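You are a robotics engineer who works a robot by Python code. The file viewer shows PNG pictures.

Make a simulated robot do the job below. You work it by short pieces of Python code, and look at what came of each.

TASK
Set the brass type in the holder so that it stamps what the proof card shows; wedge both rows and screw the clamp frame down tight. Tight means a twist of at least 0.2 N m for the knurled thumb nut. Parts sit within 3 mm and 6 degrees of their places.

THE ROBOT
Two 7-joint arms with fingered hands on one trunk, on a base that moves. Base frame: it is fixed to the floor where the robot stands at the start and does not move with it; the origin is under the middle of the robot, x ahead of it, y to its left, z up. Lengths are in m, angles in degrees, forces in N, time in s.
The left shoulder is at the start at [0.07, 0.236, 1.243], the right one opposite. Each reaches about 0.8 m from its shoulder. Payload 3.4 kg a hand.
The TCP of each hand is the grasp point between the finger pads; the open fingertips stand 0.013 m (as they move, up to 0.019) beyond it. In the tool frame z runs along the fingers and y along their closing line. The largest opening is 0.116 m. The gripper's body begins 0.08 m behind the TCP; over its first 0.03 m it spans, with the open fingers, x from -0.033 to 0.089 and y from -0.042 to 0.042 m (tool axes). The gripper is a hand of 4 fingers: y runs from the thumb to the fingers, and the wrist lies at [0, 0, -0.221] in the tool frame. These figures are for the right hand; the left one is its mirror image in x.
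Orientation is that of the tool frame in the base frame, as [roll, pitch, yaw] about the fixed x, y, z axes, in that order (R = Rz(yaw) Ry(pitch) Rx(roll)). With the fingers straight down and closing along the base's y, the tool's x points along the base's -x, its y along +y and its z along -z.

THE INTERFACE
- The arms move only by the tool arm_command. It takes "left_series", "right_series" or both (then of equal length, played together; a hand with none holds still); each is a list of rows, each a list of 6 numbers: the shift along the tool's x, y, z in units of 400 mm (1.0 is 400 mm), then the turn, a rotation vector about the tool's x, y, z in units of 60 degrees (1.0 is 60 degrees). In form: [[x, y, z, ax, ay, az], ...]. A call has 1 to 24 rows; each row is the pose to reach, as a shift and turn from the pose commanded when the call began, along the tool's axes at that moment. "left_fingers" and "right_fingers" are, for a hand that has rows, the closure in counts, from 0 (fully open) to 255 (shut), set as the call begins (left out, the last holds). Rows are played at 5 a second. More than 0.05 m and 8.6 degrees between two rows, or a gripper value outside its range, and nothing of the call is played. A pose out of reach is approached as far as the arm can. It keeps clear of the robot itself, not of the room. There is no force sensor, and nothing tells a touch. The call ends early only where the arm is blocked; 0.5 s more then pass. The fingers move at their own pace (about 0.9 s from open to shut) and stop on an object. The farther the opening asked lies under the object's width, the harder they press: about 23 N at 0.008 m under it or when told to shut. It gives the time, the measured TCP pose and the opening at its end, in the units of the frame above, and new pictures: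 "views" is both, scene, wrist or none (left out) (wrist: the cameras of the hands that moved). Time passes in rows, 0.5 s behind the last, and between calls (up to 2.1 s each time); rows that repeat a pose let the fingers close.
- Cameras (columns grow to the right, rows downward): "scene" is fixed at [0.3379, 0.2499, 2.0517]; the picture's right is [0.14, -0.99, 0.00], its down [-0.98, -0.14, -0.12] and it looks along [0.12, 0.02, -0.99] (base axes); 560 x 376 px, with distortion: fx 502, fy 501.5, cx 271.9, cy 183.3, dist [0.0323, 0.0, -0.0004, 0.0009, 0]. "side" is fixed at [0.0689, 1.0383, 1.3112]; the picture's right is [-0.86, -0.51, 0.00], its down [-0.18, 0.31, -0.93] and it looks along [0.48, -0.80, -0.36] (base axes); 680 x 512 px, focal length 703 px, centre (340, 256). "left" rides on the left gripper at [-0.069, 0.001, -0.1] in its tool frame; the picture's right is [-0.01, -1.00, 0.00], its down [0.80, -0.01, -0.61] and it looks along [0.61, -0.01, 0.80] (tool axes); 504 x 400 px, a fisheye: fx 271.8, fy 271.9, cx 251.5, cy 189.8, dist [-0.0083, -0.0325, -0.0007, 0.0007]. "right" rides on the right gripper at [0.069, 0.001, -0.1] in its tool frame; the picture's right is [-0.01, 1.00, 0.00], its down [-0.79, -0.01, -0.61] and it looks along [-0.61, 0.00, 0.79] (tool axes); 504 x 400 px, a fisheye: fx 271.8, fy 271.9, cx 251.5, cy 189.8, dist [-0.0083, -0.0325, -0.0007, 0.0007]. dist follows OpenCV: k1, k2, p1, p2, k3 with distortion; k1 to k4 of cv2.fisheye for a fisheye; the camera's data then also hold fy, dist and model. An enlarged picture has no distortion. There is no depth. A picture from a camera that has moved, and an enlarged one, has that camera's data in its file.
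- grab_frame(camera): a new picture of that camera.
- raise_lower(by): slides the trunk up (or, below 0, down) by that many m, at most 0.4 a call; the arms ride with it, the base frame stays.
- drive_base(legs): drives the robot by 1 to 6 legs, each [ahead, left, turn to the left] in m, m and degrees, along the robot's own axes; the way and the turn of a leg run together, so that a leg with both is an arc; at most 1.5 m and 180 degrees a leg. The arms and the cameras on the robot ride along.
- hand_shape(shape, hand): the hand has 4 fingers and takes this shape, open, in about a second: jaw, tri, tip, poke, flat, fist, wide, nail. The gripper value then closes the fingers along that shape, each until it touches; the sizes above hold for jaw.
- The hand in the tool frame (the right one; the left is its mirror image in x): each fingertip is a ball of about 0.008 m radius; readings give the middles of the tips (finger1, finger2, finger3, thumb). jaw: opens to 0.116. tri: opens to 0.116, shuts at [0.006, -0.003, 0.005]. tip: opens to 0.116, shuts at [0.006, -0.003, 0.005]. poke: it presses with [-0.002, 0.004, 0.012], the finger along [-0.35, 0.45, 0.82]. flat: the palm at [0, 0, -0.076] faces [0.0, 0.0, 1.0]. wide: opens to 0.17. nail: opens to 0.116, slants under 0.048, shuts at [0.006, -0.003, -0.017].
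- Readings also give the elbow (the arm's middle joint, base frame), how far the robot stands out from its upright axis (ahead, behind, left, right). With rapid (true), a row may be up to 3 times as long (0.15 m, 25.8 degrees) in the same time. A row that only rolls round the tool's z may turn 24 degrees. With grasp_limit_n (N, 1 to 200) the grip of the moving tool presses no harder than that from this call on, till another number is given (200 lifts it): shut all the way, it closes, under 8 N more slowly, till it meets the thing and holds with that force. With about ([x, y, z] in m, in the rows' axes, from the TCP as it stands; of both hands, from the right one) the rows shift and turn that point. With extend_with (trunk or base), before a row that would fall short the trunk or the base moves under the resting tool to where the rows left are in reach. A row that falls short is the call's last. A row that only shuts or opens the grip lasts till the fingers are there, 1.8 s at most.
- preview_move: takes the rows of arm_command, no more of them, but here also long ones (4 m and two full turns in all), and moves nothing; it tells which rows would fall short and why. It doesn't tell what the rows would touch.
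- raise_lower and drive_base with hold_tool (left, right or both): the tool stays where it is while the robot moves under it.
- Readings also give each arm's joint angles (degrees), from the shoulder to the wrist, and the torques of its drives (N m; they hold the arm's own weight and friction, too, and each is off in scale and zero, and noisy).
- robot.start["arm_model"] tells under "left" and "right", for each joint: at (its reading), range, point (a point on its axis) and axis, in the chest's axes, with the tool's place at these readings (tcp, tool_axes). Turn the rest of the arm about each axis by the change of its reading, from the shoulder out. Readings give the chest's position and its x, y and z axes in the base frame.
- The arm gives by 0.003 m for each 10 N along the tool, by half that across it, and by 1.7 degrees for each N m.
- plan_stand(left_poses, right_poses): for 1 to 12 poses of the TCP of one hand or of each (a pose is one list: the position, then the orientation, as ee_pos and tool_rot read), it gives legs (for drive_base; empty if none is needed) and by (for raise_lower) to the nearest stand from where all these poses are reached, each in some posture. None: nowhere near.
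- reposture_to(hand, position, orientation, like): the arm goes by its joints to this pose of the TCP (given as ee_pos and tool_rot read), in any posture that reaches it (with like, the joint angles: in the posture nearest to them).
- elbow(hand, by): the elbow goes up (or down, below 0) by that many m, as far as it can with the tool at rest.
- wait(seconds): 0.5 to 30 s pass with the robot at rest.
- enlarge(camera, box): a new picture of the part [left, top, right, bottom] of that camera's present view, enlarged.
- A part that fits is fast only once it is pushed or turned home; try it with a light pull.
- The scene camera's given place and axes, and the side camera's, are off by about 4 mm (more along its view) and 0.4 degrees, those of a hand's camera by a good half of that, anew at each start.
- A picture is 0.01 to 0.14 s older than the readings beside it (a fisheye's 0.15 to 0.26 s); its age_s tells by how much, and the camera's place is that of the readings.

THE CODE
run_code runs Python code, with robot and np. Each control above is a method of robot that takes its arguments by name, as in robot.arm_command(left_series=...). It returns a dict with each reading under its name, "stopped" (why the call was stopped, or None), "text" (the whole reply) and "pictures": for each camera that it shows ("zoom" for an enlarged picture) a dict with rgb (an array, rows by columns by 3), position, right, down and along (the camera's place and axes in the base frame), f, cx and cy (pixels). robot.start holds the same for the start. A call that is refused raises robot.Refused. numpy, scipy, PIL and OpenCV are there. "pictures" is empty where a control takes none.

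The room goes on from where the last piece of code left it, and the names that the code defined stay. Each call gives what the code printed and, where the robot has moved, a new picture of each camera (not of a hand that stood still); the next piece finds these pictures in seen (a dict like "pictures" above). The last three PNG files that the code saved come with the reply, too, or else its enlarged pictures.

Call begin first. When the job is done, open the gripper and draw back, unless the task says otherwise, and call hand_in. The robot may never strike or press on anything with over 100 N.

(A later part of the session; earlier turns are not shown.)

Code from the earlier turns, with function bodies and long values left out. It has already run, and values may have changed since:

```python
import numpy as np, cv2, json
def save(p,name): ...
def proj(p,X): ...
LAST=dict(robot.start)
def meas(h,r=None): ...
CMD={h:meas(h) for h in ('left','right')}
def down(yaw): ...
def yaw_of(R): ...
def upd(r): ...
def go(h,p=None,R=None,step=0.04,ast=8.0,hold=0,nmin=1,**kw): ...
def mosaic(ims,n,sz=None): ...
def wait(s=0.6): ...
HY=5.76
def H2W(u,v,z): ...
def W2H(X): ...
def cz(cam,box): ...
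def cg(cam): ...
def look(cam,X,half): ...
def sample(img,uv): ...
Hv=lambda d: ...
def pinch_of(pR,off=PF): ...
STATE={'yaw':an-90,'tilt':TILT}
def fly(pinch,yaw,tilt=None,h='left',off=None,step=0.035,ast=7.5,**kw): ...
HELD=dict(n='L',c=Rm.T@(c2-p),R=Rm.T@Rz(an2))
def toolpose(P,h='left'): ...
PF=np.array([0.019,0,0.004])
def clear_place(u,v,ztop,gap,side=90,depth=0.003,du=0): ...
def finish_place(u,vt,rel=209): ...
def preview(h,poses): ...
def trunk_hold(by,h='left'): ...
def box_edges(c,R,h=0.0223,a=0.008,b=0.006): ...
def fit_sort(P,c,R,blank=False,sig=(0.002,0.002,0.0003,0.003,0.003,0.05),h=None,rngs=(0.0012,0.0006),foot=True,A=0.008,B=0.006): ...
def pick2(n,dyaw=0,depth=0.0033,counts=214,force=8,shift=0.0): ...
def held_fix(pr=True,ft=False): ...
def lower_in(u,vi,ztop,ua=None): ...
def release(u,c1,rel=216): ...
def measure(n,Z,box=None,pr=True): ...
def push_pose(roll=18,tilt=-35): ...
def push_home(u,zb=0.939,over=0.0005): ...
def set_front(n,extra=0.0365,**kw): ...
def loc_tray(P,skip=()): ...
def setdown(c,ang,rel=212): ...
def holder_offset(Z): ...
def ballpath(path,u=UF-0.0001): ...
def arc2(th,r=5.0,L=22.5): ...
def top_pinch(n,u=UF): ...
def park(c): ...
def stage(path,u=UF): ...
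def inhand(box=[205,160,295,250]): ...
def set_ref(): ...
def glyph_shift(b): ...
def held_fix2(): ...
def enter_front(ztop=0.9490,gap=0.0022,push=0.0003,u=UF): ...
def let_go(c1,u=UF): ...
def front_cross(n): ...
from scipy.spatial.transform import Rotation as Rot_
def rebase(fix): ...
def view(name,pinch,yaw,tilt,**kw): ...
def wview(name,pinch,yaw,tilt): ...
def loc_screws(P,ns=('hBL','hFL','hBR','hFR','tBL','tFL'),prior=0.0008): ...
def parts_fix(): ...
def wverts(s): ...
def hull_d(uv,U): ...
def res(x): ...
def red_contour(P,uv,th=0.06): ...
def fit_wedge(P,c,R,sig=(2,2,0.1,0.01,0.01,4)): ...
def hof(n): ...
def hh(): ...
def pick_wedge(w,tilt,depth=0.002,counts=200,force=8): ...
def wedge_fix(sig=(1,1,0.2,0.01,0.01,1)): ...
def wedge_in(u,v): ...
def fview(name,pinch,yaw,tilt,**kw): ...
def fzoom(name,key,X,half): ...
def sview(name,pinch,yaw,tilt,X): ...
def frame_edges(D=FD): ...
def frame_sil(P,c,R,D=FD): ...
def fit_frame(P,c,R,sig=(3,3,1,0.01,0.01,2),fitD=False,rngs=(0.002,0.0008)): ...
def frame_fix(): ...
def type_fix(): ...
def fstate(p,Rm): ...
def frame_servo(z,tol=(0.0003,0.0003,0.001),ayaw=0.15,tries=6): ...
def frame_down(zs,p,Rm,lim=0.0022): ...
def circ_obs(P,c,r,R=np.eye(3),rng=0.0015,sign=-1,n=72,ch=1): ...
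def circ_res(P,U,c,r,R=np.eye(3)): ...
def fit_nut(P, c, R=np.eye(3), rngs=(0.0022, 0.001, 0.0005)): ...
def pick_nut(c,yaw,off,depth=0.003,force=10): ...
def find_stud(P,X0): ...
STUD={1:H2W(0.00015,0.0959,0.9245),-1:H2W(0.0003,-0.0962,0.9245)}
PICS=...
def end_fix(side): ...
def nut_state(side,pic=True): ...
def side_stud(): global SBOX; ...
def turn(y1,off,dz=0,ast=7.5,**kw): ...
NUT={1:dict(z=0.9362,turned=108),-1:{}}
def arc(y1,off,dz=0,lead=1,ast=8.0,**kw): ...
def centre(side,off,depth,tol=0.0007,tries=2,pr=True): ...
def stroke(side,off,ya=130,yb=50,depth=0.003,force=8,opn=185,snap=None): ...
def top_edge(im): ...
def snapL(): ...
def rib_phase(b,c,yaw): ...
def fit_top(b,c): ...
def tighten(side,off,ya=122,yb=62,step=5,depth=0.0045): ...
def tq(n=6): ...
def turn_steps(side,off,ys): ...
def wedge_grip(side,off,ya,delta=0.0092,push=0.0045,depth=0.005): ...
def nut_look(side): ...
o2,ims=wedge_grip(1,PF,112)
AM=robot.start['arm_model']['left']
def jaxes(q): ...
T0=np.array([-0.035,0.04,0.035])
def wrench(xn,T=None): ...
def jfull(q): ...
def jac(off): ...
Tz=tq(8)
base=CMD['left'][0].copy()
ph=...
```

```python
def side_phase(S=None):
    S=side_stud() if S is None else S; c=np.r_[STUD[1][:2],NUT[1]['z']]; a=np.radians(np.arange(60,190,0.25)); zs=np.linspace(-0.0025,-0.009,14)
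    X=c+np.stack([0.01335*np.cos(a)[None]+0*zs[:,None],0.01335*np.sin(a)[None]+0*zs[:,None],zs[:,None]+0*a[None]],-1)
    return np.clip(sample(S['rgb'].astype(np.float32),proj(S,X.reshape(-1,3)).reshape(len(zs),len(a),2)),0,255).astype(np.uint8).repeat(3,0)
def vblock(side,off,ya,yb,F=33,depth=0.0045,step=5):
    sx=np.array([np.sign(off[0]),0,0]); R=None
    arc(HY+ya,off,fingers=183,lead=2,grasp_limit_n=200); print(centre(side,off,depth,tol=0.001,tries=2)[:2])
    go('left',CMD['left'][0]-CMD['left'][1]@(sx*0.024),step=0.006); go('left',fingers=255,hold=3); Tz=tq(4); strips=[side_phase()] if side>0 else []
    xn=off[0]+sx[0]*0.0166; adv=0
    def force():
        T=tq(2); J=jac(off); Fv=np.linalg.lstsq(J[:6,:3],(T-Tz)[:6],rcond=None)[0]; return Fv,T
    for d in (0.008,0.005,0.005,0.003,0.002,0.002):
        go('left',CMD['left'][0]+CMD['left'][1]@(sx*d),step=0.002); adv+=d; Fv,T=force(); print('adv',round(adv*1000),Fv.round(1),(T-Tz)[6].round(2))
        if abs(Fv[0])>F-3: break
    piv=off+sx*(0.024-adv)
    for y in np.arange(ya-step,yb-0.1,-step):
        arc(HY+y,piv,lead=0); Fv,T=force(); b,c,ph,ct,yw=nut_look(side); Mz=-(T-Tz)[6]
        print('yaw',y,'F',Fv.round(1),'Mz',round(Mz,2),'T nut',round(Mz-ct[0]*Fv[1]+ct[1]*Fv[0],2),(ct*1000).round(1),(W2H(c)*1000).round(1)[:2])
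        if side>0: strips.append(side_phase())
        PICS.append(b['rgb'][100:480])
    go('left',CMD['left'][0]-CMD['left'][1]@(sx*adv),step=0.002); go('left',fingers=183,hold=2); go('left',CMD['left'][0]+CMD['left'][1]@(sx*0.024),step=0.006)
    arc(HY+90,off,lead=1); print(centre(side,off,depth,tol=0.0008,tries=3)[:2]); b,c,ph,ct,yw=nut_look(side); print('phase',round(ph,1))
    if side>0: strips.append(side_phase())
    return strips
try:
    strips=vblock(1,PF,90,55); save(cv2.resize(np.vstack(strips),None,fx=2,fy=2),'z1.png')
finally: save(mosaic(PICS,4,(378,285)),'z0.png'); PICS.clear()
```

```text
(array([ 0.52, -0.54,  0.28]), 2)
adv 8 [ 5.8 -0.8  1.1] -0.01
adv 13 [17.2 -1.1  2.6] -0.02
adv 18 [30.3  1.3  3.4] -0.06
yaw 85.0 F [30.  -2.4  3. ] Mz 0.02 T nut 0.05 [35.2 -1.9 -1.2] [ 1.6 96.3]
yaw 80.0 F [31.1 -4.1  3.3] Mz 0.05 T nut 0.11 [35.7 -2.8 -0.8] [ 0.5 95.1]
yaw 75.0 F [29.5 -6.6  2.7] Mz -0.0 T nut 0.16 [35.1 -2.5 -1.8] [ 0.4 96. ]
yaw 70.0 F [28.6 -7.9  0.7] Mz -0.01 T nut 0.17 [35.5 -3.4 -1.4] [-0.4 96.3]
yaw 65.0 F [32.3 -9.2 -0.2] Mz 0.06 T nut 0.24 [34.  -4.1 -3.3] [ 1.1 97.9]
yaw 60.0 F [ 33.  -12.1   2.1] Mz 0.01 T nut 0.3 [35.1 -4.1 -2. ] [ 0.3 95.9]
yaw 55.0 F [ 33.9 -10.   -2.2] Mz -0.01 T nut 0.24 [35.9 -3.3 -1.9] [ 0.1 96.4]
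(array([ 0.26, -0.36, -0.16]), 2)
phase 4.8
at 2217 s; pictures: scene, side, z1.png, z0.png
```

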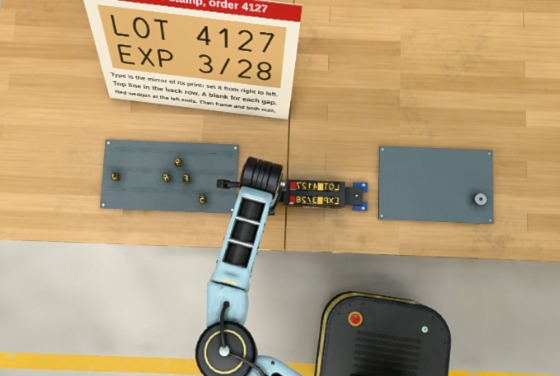

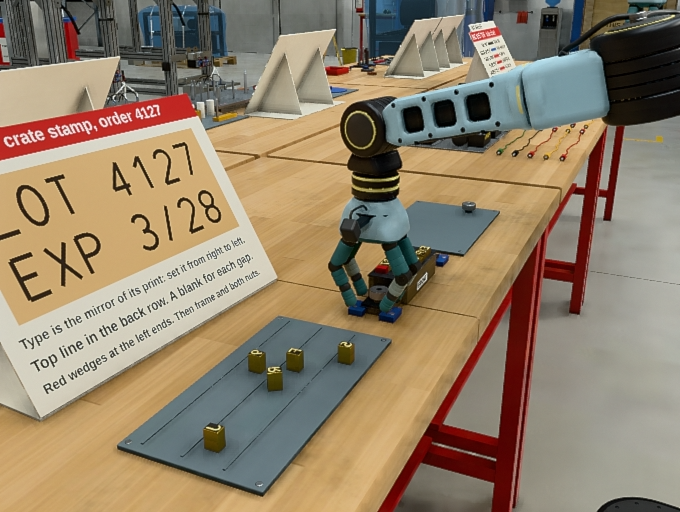

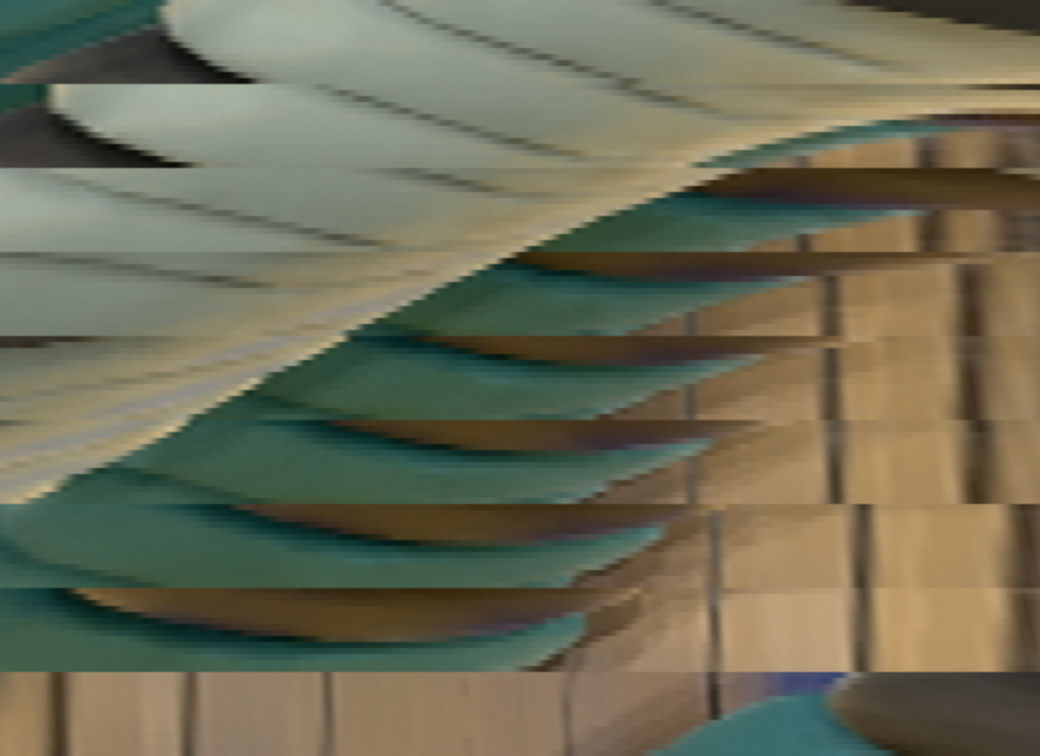

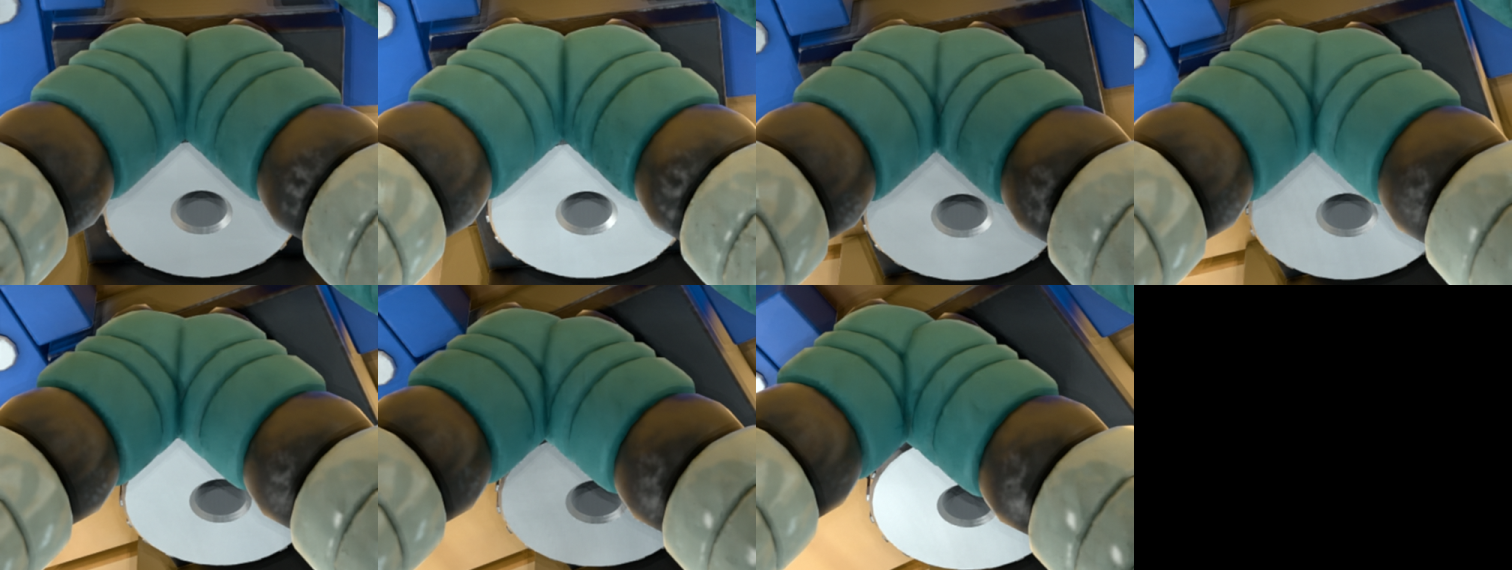

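```python
go('left',CMD['left'][0]+[0,0,0.035],step=0.008); go('left',fingers=0,hold=2)
OF=np.array([0.019,-0.066,0.005]); R=down(HY+90)
go('left',H2W(0,0.096+0.024,0.9625)-R@OF,R,step=0.02); go('left',H2W(0,0.096+0.024,0.9275)-R@OF,R,step=0.008); Tz=tq(10); base=CMD['left'][0].copy(); print(Tz)
for d in (0.007,0.009,0.011,0.008,0):
    go('left',base+R@[d,0,0],step=0.002); T=tq(8); J=jac(OF); F=np.linalg.lstsq(J[:6,:3],(T-Tz)[:6],rcond=None)[0]
    print(d,'dT',(T-Tz).round(2),'F',F.round(1),'T7 expected',(J[6,:3]@F).round(3),LAST['left_fingertips'][2])
    if d==0.011: save(look('side',STUD[1],40),'z0.png')
    if abs(F[0])>9: go('left',base,step=0.002); break
go('left',CMD['left'][0]+[0,0,0.035],step=0.008)
```

```text
[ 4.53  7.05  5.99  0.3  -0.03  0.05  0.03]
0.007 dT [ 0.08 -1.62  0.22  1.33  0.33 -0.26 -0.08] F [ 2.9 -0.4  0.3] T7 expected -0.183 [0.0191, -0.0663, 0.0043]
0.009 dT [ 0.24 -3.55  0.31  2.74  0.71 -0.44 -0.21] F [ 6.1 -1.   0.8] T7 expected -0.386 [0.0189, -0.0667, 0.0037]
0.011 dT [ 0.25 -5.27  0.4   4.12  1.09 -0.65 -0.33] F [ 9.2 -1.2  1.3] T7 expected -0.584 [0.0191, -0.0654, 0.0052]
at 2245 s; pictures: scene, left, side, z0.png
```

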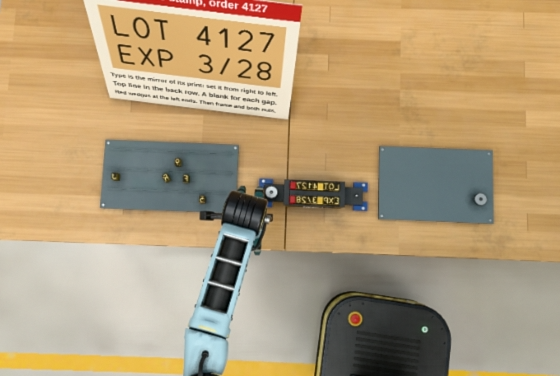

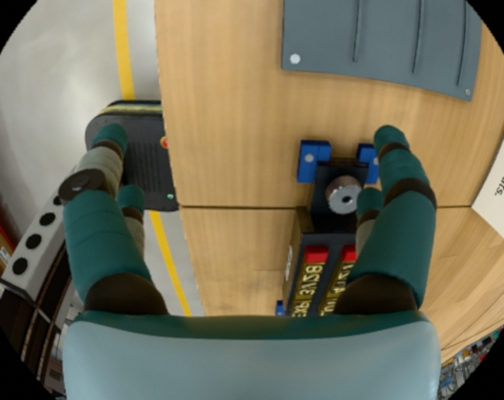

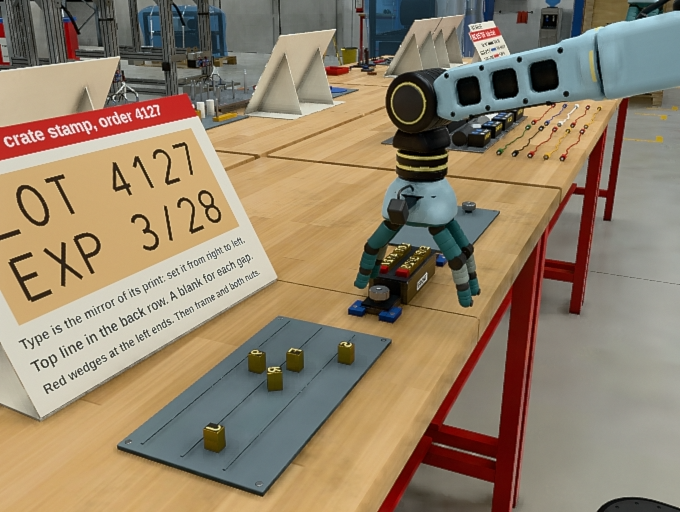

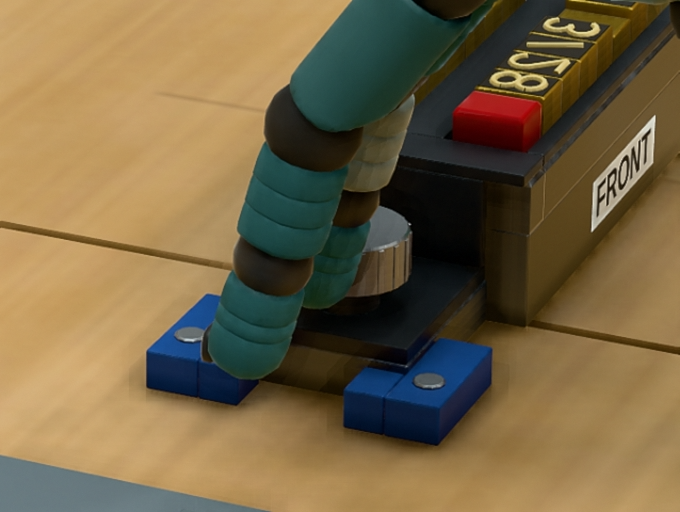

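```python
J=jac(OF); print(LAST['left_joint angles']); print(J.round(3))
dT=np.array([0.25,-5.27,0.4,4.12,1.09,-0.65,-0.33])
for sel in ([0,1,2,3],[0,1,2,3,4,5],[0,2,4,5,6],[0,4,5]):
    F=np.linalg.lstsq(J[sel,:3],dT[sel],rcond=None)[0]; print(sel,F.round(2),(J[:,:3]@F).round(2))
```

```text
[61.1, 90.4, -75.9, 97.6, -92.0, 75.4, 13.7]
[[ 0.032 -0.309 -0.388  0.994  0.108 -0.004]
 [-0.511  0.168 -0.12   0.049 -0.48  -0.876]
 [ 0.032 -0.31  -0.39   0.995  0.102 -0.   ]
 [ 0.423  0.066 -0.006 -0.026  0.253  0.967]
 [ 0.196  0.047 -0.003 -0.229  0.94  -0.252]
 [-0.054  0.22   0.069 -0.972 -0.237 -0.   ]
 [-0.066 -0.019  0.     0.     0.    -1.   ]]
[0, 1, 2, 3] [ 9.88 -0.84  0.64] [ 0.33 -5.27  0.32  4.12  1.9  -0.67 -0.64]
[0, 1, 2, 3, 4, 5] [ 9.37 -1.7   1.33] [ 0.31 -5.23  0.3   3.84  1.75 -0.79 -0.59]
[0, 2, 4, 5, 6] [ 5.96 -1.85  1.12] [ 0.33 -3.5   0.32  2.39  1.08 -0.65 -0.36]
[0, 4, 5] [ 6.03 -1.91  1.38] [ 0.25 -3.57  0.25  2.42  1.09 -0.65 -0.36]
at 2245 s; pictures: none, as the robot has not moved
```

```python
go('left',base,R,step=0.008); D=[]
def rd():
    wait(0.5); T=tq(3); return np.r_[LAST['left_joint angles'],T,meas('left')[0]*1000,yaw_of(meas('left')[1])]
for k in range(5):
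    go('left',base+R@[-0.0095,0,0],step=0.003); a=rd(); go('left',base,step=0.003); b=rd(); go('left',base+R@[0.0095,0,0],step=0.002); c=rd(); go('left',base,step=0.003); b2=rd()
    D.append(a+c-b-b2)
go('left',CMD['left'][0]+[0,0,0.035],step=0.008)
D=np.array(D); m=D.mean(0); s=D.std(0)/2
print('dq ',m[:7].round(2),s[:7].round(2)); print('dT ',m[7:14].round(2),s[7:14].round(2)); print('dp',(R.T@m[14:17]).round(2),'dyaw',m[17].round(2),s[17].round(2)); print('deg/Nm',(m[:7]/m[7:14]).round(2))
```

```text
dq  [ 0.18  0.04 -0.3  -0.1  -0.08  0.04  0.42] [0.02 0.09 0.04 0.03 0.06 0.05 0.12]
dT  [ 0.31 -3.51  0.37  2.48  0.7  -0.43 -0.22] [0.08 0.07 0.04 0.05 0.03 0.03 0.02]
dp [-1.82  0.3  -0.52] dyaw 0.54 0.04
deg/Nm [ 0.58 -0.01 -0.81 -0.04 -0.11 -0.09 -1.93]
at 2314 s; pictures: scene, side
```

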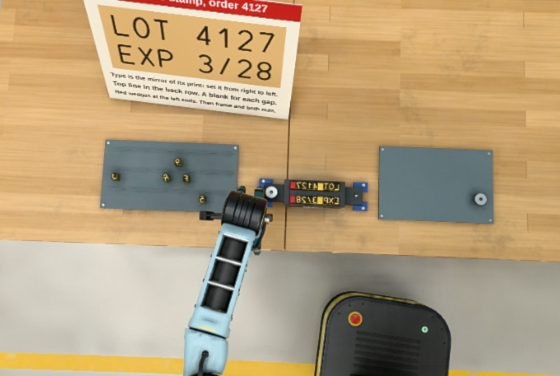

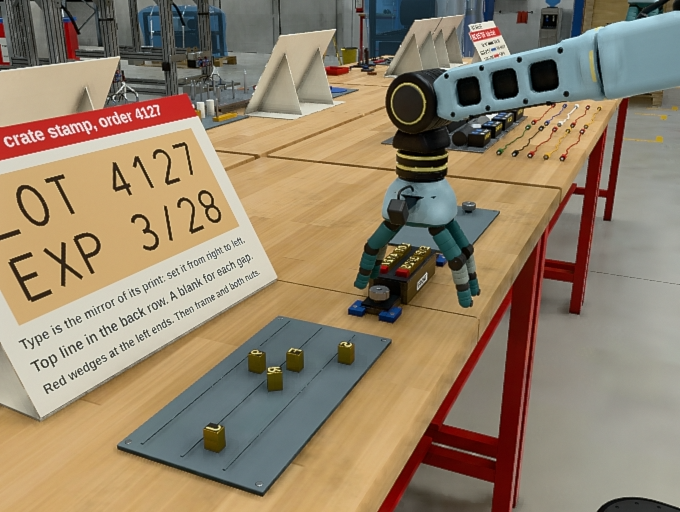

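```python
SC=np.array([1,1.25,1,1.25,0.78,1,0.8])
def nut_torque(T,Tz,ct):
    d=(T-Tz)/SC; J=jac(np.array([ct[0],ct[1],0.005])); F=np.linalg.lstsq(J[:6,:3],d[:6],rcond=None)[0]; return F,(d[6]-J[6,:3]@F)/J[6,5]
def phase90(side,off,depth=0.0045):
    arc(HY+90,off,fingers=185,lead=2); centre(side,off,depth,tol=0.0008,tries=3); b,c,ph,ct,yw=nut_look(side); return round(ph,1)
def tighten2(side,off,ya=115,yb=70,step=5,depth=0.0045,dx=0):
    arc(HY+ya,off,fingers=185,lead=2); e=centre(side,off,depth,tol=0.0005,tries=4)[0]; Tz=tq(4); print('centred',e)
    go('left',fingers=255,grasp_limit_n=200,hold=3); k=(1,2) if off[0]>0 else (0,3)
    for y in np.arange(ya,yb-0.1,-step):
        if y<ya: arc(HY+y,off,lead=0)
        T=tq(2); b,c,ph,ct,yw=nut_look(side); F,tn=nut_torque(T,Tz,ct); ft=LAST['left_fingertips']
        print('yaw',y,'phase',round(ph,1),'T7',round(T[6]-Tz[6],2),'F',F.round(1),'twist',round(tn,2),(ct*1000).round(1),ft[k[0]][1],ft[k[1]][1])
    print('phase at 90:',phase90(side,off))
fly(np.r_[STUD[1][:2],0.9625],HY+90,0,fingers=185,step=0.02); fly(np.r_[STUD[1][:2],0.9276],HY+90,0,step=0.008); print(phase90(1,PF))
tighten2(1,PF)
```

```text
4.7
centred [-0.27 -0.07  0.35]
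yaw 115.0 phase 7.3 T7 0.02 F [ 2.6  1.2 -0.5] twist -0.05 [18.9  0.5 -2. ] 0.0178 -0.0171
yaw 110.0 phase 7.2 T7 -0.04 F [ 4.2 -0.8 -0.1] twist 0.07 [20.6  1.1 -0.7] 0.0178 -0.0171
yaw 105.0 phase 6.4 T7 0.0 F [ 1.  -0.6 -0.8] twist 0.01 [19.3  1.1 -0.9] 0.0178 -0.0171
yaw 100.0 phase 5.4 T7 -0.05 F [ 1.   0.6 -1.4] twist 0.05 [18.7  0.9 -0.6] 0.0178 -0.0171
yaw 95.0 phase 4.4 T7 -0.12 F [-0.1 -2.3 -0.7] twist 0.19 [18.2  1.1 -1.1] 0.0178 -0.0161
yaw 90.0 phase 4.3 T7 -0.14 F [-0.3 -2.8  0.9] twist 0.22 [17.6  1.1 -1.5] 0.0178 -0.0161
yaw 85.0 phase 4.4 T7 0.0 F [4.  0.7 0.4] twist -0.01 [21.5  1.  -0.9] 0.0178 -0.0161
yaw 80.0 phase 3.6 T7 -0.04 F [ 4.9  0.2 -0.4] twist 0.05 [22.2  1.  -1. ] 0.0178 -0.0161
yaw 75.0 phase 7.9 T7 -0.12 F [ 6.6  1.5 -0.8] twist 0.11 [22.8 -0.2 -2.6] 0.0178 -0.0161
yaw 70.0 phase 1.9 T7 -0.11 F [ 9.1  0.1 -1.2] twist 0.14 [24.3  0.9 -1.1] 0.0178 -0.0161
phase at 90: 4.3
at 2362 s; pictures: scene, left, side, 4422_zoom.png, 4425_zoom.png, 4427_zoom.png
```

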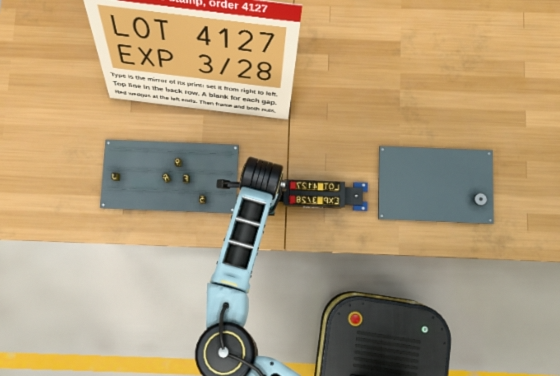

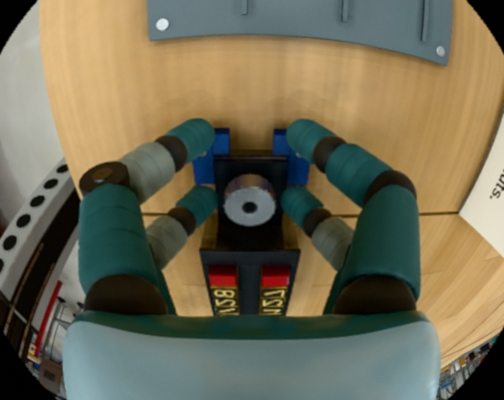

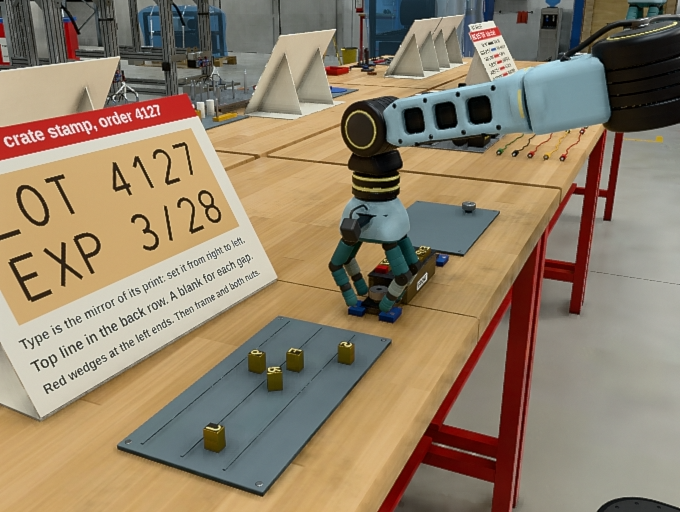

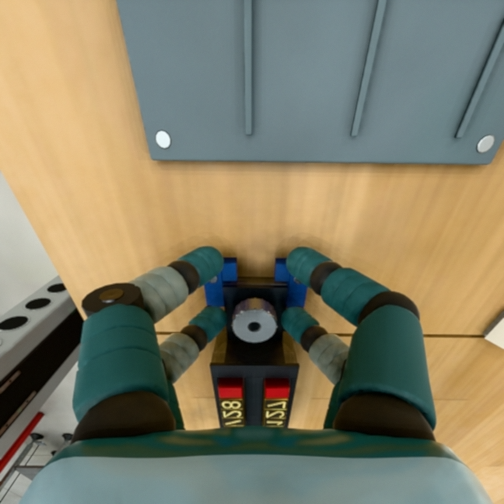

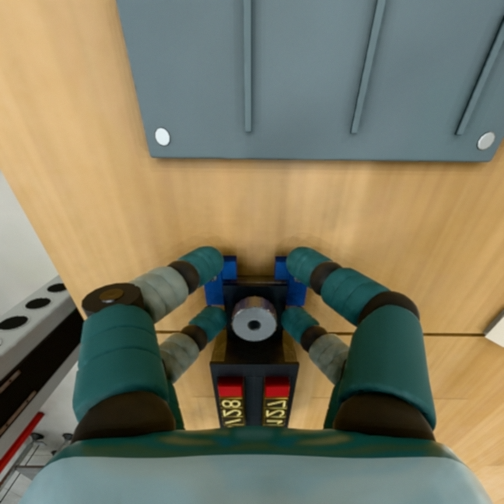

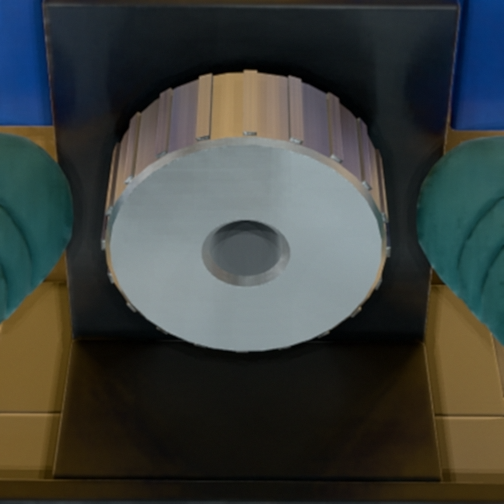

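```python
def pad_gap(b):
    im=b['rgb'].astype(np.float32); g=((im[...,1]-im[...,0])>0.33*im[...,1])&(im[...,1]>35); g=cv2.morphologyEx(g.astype(np.uint8),cv2.MORPH_OPEN,np.ones((5,5),np.uint8))>0
    g=g[130:380]; L=np.where(g[:,:200].any(0))[0].max(); Rr=300+np.where(g[:,300:].any(0))[0].min(); return Rr-L
centre(1,PF,0.0015,tol=0.0006,tries=3); ims=[]
for lim in (8,16,23,45,120,200):
    go('left',fingers=255,grasp_limit_n=lim,hold=5); wait(1.0); b=cz('left',HELD['box']); ft=LAST['left_fingertips']; print(lim,pad_gap(b),ft[1][1],ft[2][1],ft[0][1],ft[3][1]); ims.append(b['rgb'][40:400])
    go('left',fingers=185,hold=2)
for cnt in (213,225,240):
    go('left',fingers=cnt,hold=5,grasp_limit_n=200); wait(1.0); b=cz('left',HELD['box']); ft=LAST['left_fingertips']; print('counts',cnt,pad_gap(b),ft[1][1],ft[2][1],ft[0][1],ft[3][1]); ims.append(b['rgb'][40:400])
    go('left',fingers=185,hold=2)
save(mosaic(ims,3,(378,270)),'z0.png')
```

```text
8 234 0.0201 -0.017 0.0083 -0.0034
16 221 0.0198 -0.0165 0.006 -0.0041
23 214 0.0194 -0.0165 0.0035 -0.0052
45 215 0.0188 -0.0159 0.0065 -0.0022
120 214 0.0188 -0.0155 0.0061 -0.0038
200 215 0.019 -0.0157 0.0052 -0.0041
counts 213 246 0.019 -0.0186 0.0172 -0.0171
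counts 225 234 0.0189 -0.0179 0.0153 -0.0152
counts 240 214 0.0185 -0.0165 0.0026 -0.0069
at 2426 s; pictures: scene, side, z0.png
```

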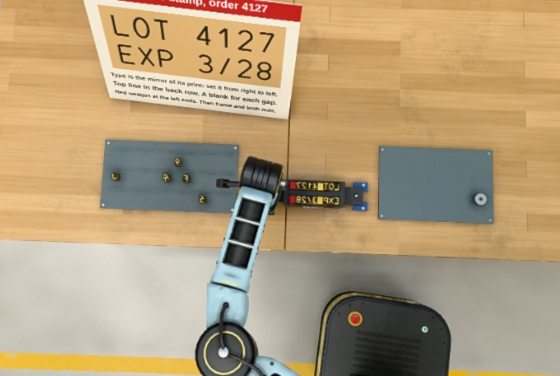

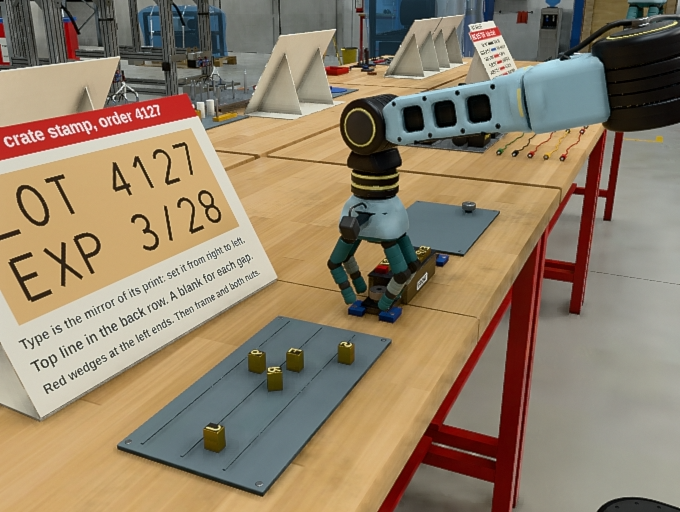

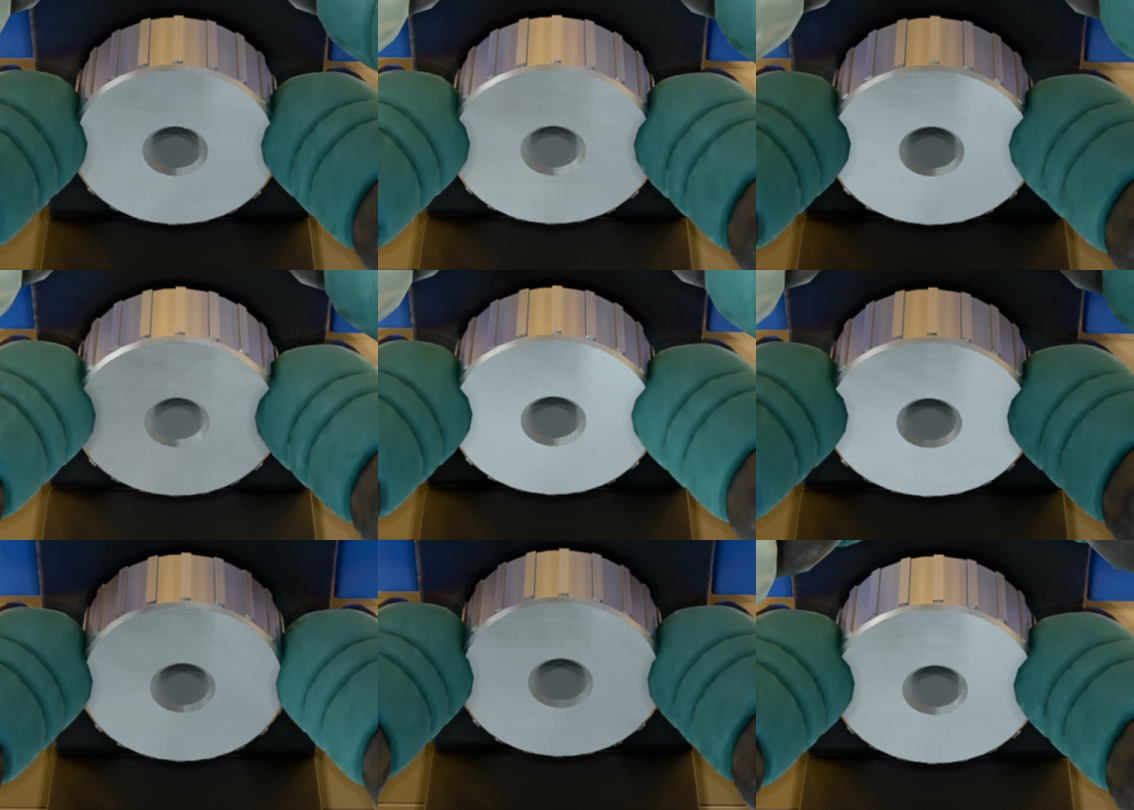

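```python
go('left',CMD['left'][0]+[0,0,0.04],step=0.008); arc(HY+115,PF,lead=0); ims=[]
for sh in ('tip','tri','nail'):
    upd(robot.hand_shape(shape=sh,hand='left'))
    for cnt in (185,212,255):
        go('left',fingers=cnt,hold=3); wait(0.5); print(sh,cnt,LAST['left_finger_gap'],LAST['left_fingertips'])
        if cnt>200: ims.append(look('side',pinch_of(CMD['left'],np.zeros(3))+[0,0,0.012],32)['rgb'])
save(mosaic(ims,2,(510,384)),'z0.png')
```

```text
tip 185 0.0309 [[-0.0187, 0.0233, 0.0049], [0.0185, 0.024, 0.0045], [0.0193, -0.025, 0.0048], [-0.0184, -0.0243, 0.0054]]
tip 212 0.0186 [[-0.0193, 0.0179, 0.0038], [0.0191, 0.0171, 0.005], [0.0183, -0.0179, 0.0051], [-0.019, -0.0178, 0.0049]]
tip 255 0.0 [[-0.0191, 0.0076, 0.0041], [0.0194, 0.0054, 0.004], [0.0193, -0.0048, 0.004], [-0.0192, -0.002, 0.0036]]
tri 185 0.0322 [[-0.0192, 0.024, 0.0055], [0.019, 0.0244, 0.0031], [0.0185, -0.0236, 0.0037], [-0.0188, -0.0244, 0.0038]]
tri 212 0.0189 [[-0.0185, 0.0188, 0.005], [0.0188, 0.0174, 0.0054], [0.0195, -0.0181, 0.0048], [-0.0192, -0.0174, 0.0049]]
tri 255 0.0 [[-0.0183, 0.0065, 0.0035], [0.0186, 0.0049, 0.0044], [0.0189, -0.0051, 0.004], [-0.0199, -0.0037, 0.0035]]
nail 185 0.0324 [[-0.0191, 0.0246, -0.0182], [0.0193, 0.0239, -0.0165], [0.0188, -0.0236, -0.0173], [-0.0188, -0.025, -0.0179]]
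nail 212 0.0196 [[-0.0191, 0.0182, -0.017], [0.0199, 0.0181, -0.0176], [0.0191, -0.0175, -0.0169], [-0.0198, -0.0174, -0.0168]]
nail 255 0.0 [[-0.0191, 0.0047, -0.0179], [0.0191, 0.0051, -0.0181], [0.0194, -0.0039, -0.0197], [-0.0193, -0.0052, -0.0186]]
at 2452 s; pictures: scene, left, side, z0.png
```

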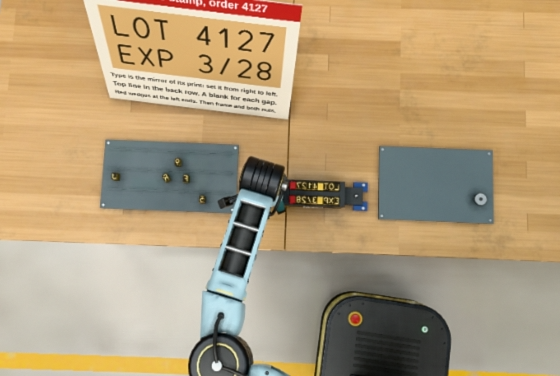

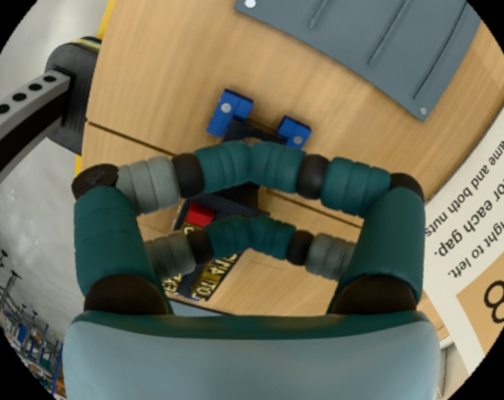

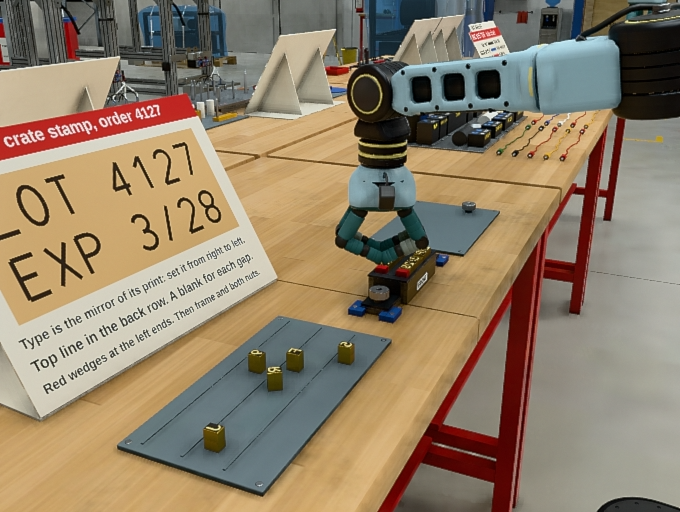

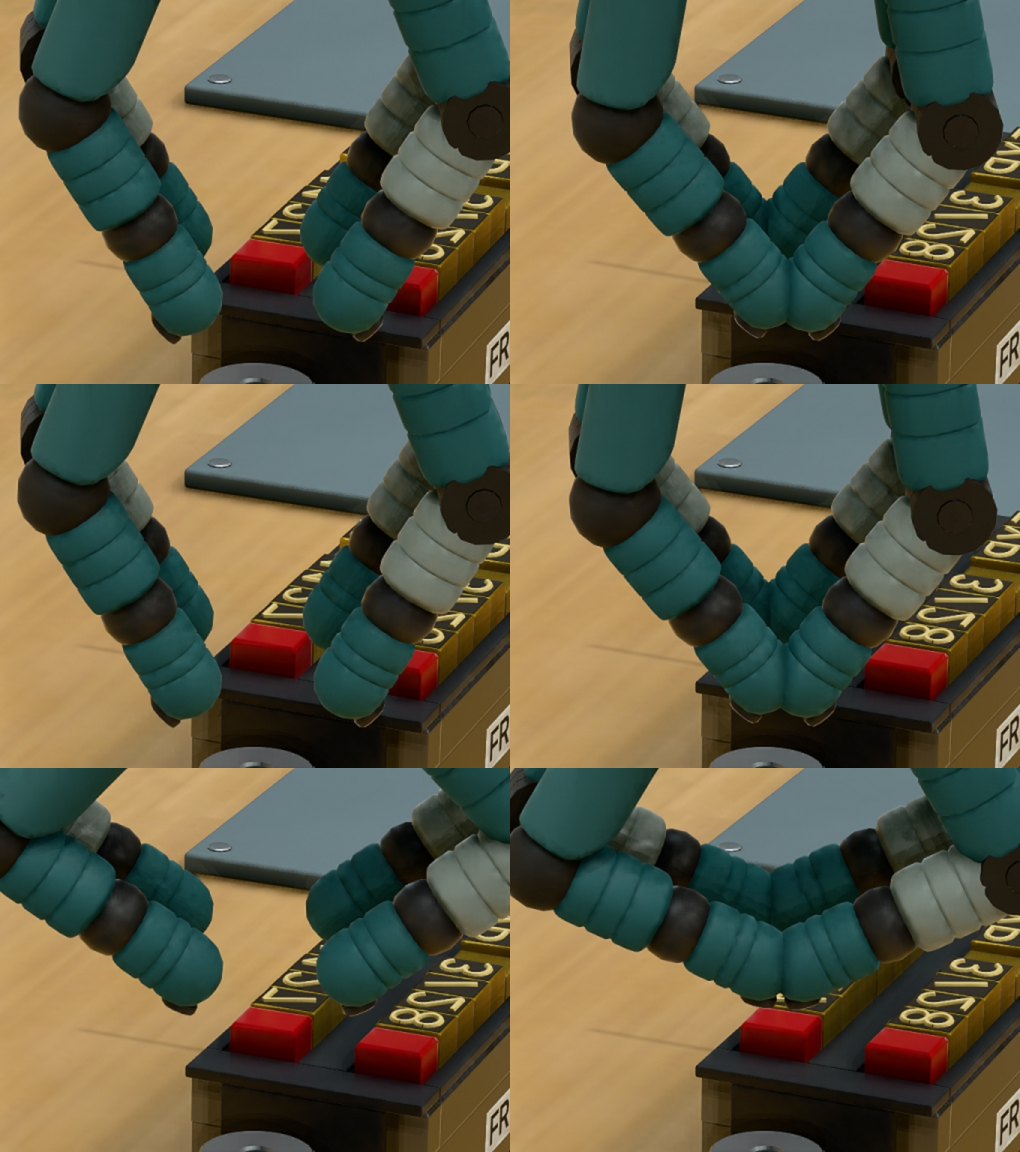

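```python
PFn=np.array([0.019,0,-0.018]); BOXF=list(HELD['box'])
def nutbox(off):
    P=cg('left'); p,Rm=toolpose(P); uv=proj(P,p+Rm@(off-[0,0,0.004]))[0]; return [int(uv[0]-48),int(uv[1]-48),int(uv[0]+48),int(uv[1]+48)]
go('left',fingers=183,hold=2); arc(HY+90,PF,lead=0); HELD['box']=nutbox(PFn)
fly(np.r_[STUD[1][:2],0.945],HY+90,0,off=PFn,step=0.008); p,Rm,Z,info=end_fix(1); print(info,Hv(p-CMD['left'][0]))
go('left',CMD['left'][0]-0.8*(p-CMD['left'][0])*[1,1,0]+[0,0,0.9305-(p+Rm@PFn)[2]],step=0.004); print(centre(1,PFn,0.002,tol=0.0006,tries=3)[:2]); ims=[cz('left',HELD['box'])['rgb']]
for lim in (8,200):
    go('left',fingers=255,grasp_limit_n=lim,hold=5); wait(1.0); b=cz('left',HELD['box']); ft=LAST['left_fingertips']; print(lim,pad_gap(b),ft); ims.append(b['rgb'])
    S=side_stud(); go('left',fingers=183,hold=2)
save(np.hstack(ims),'z0.png'); save(S,'z1.png')
```

```text
{'n': 2, 'res': 0.09} [0.07 1.06 2.  ]
(array([-0.14, -0.35,  0.06]), 1)
8 253 [[-0.0191, 0.0061, -0.0192], [0.0186, 0.0176, -0.0183], [0.0193, -0.019, -0.0172], [-0.0192, -0.0061, -0.0188]]
200 232 [[-0.0188, 0.0051, -0.0201], [0.0194, 0.0186, -0.0185], [0.0194, -0.0181, -0.0173], [-0.0195, -0.0036, -0.0202]]
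at 2479 s; pictures: scene, left, side, z0.png, z1.png
```

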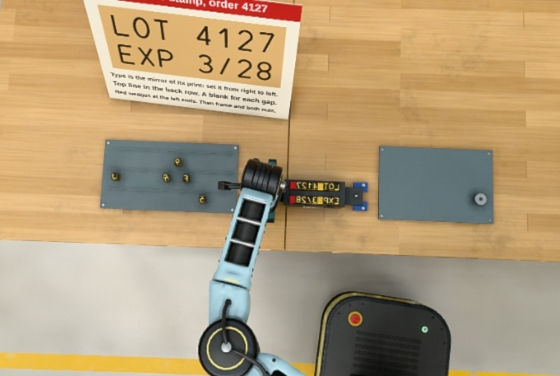

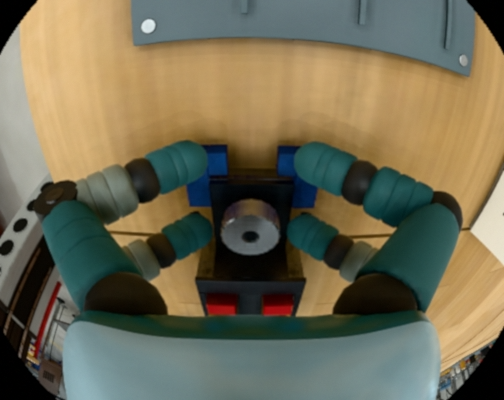

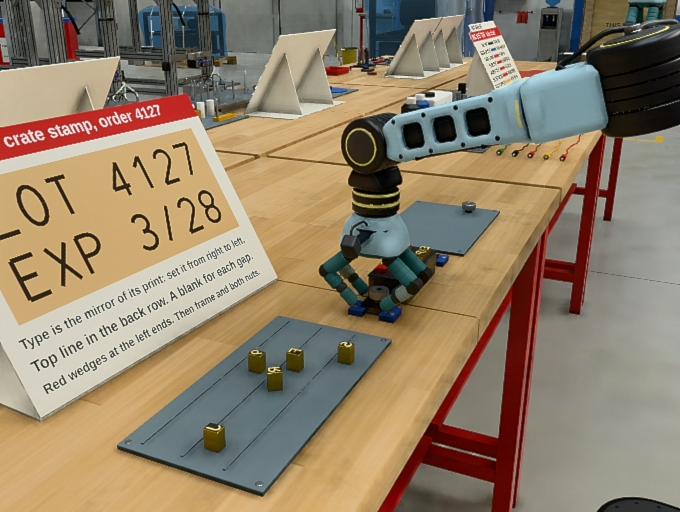

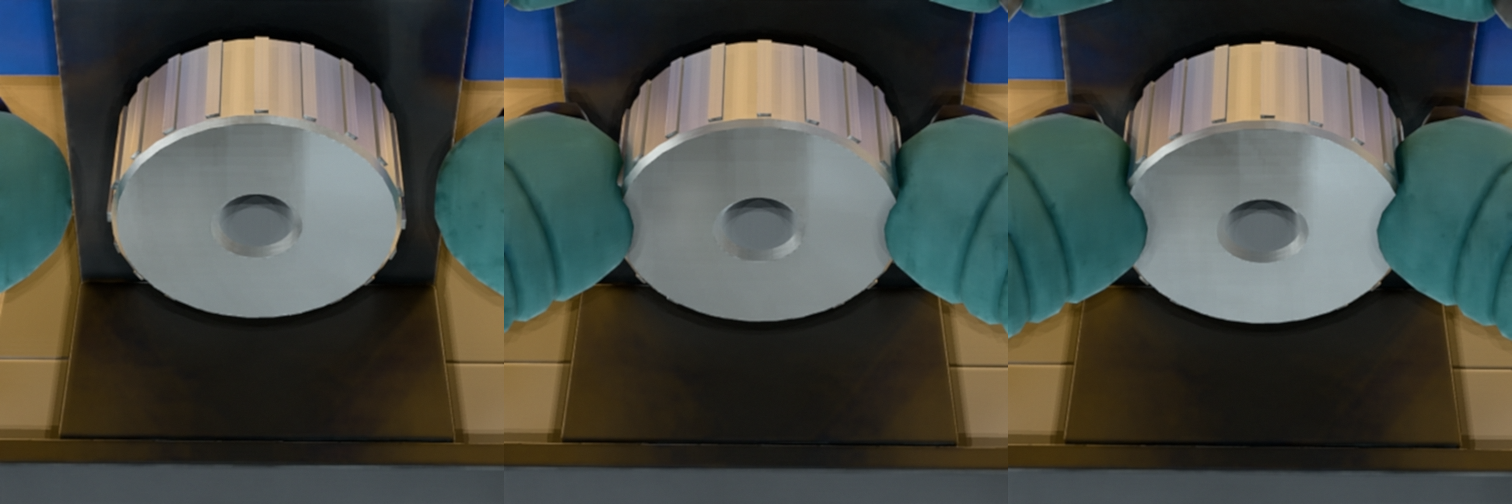

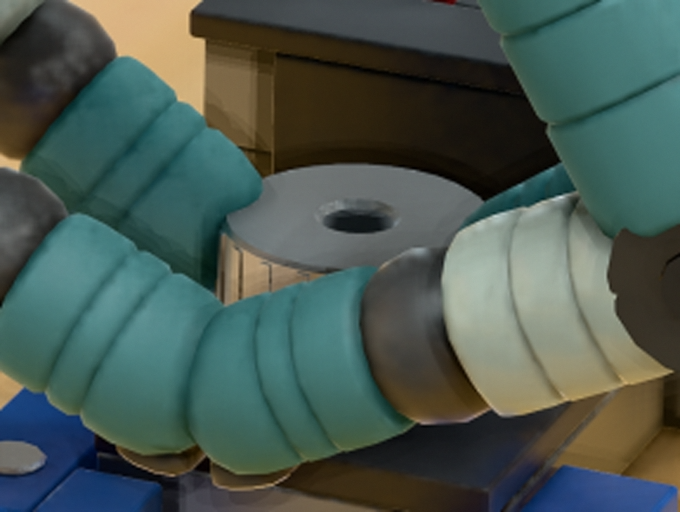

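```python
go('left',CMD['left'][0]+[0,0,0.06],step=0.01); upd(robot.hand_shape(shape='jaw',hand='left')); go('left',fingers=185,hold=3); HELD['box']=BOXF
p,Rm,Z,info=end_fix(1); CMD['left']=(p.copy(),CMD['left'][1])
fly(np.r_[STUD[1][:2],0.940],HY+90,0,step=0.008); fly(np.r_[STUD[1][:2],0.9276],HY+90,0,step=0.005); print(phase90(1,PF))
def hard_stroke(side,off,ya=120,yb=62,ast=8.0,depth=0.0045,**kw):
    arc(HY+ya,off,fingers=185,lead=2); e=centre(side,off,depth,tol=0.0006,tries=3)[0]; Tz=tq(3)
    go('left',fingers=255,grasp_limit_n=200,hold=3); arc(HY+yb,off,lead=0,ast=ast,**kw); T=np.array(LAST['left_joint torques']); T2=tq(2); b,c,ph,ct,yw=nut_look(side)
    F,tn=nut_torque((T+2*T2)/3,Tz,ct); print('ast',ast,'T7',round(T[6]-Tz[6],2),round(T2[6]-Tz[6],2),'F',F.round(1),'twist',round(tn,2),(ct*1000).round(1),'phase90',phase90(side,off,depth))
for ast in (2,8,8): hard_stroke(1,PF,ast=ast)
hard_stroke(1,PF,ast=20,rapid=True)
```

```text
4.3
ast 2 T7 -0.15 -0.11 F [15.9  0.5 -0.5] twist 0.15 [25.8  0.2 -2. ] phase90 4.0
ast 8 T7 -0.12 -0.08 F [21.2  0.2 -2.1] twist 0.11 [26.3 -0.1 -1.4] phase90 4.0
ast 8 T7 -0.12 -0.08 F [19.   0.1 -3.8] twist 0.1 [27.  -0.9 -1.9] phase90 3.7
ast 20 T7 -0.12 -0.13 F [23.   0.9 -3.6] twist 0.14 [28.3  0.3 -2.6] phase90 3.7
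at 2566 s; pictures: scene, left, side, 4648_zoom.png, 4651_zoom.png, 4653_zoom.png
```

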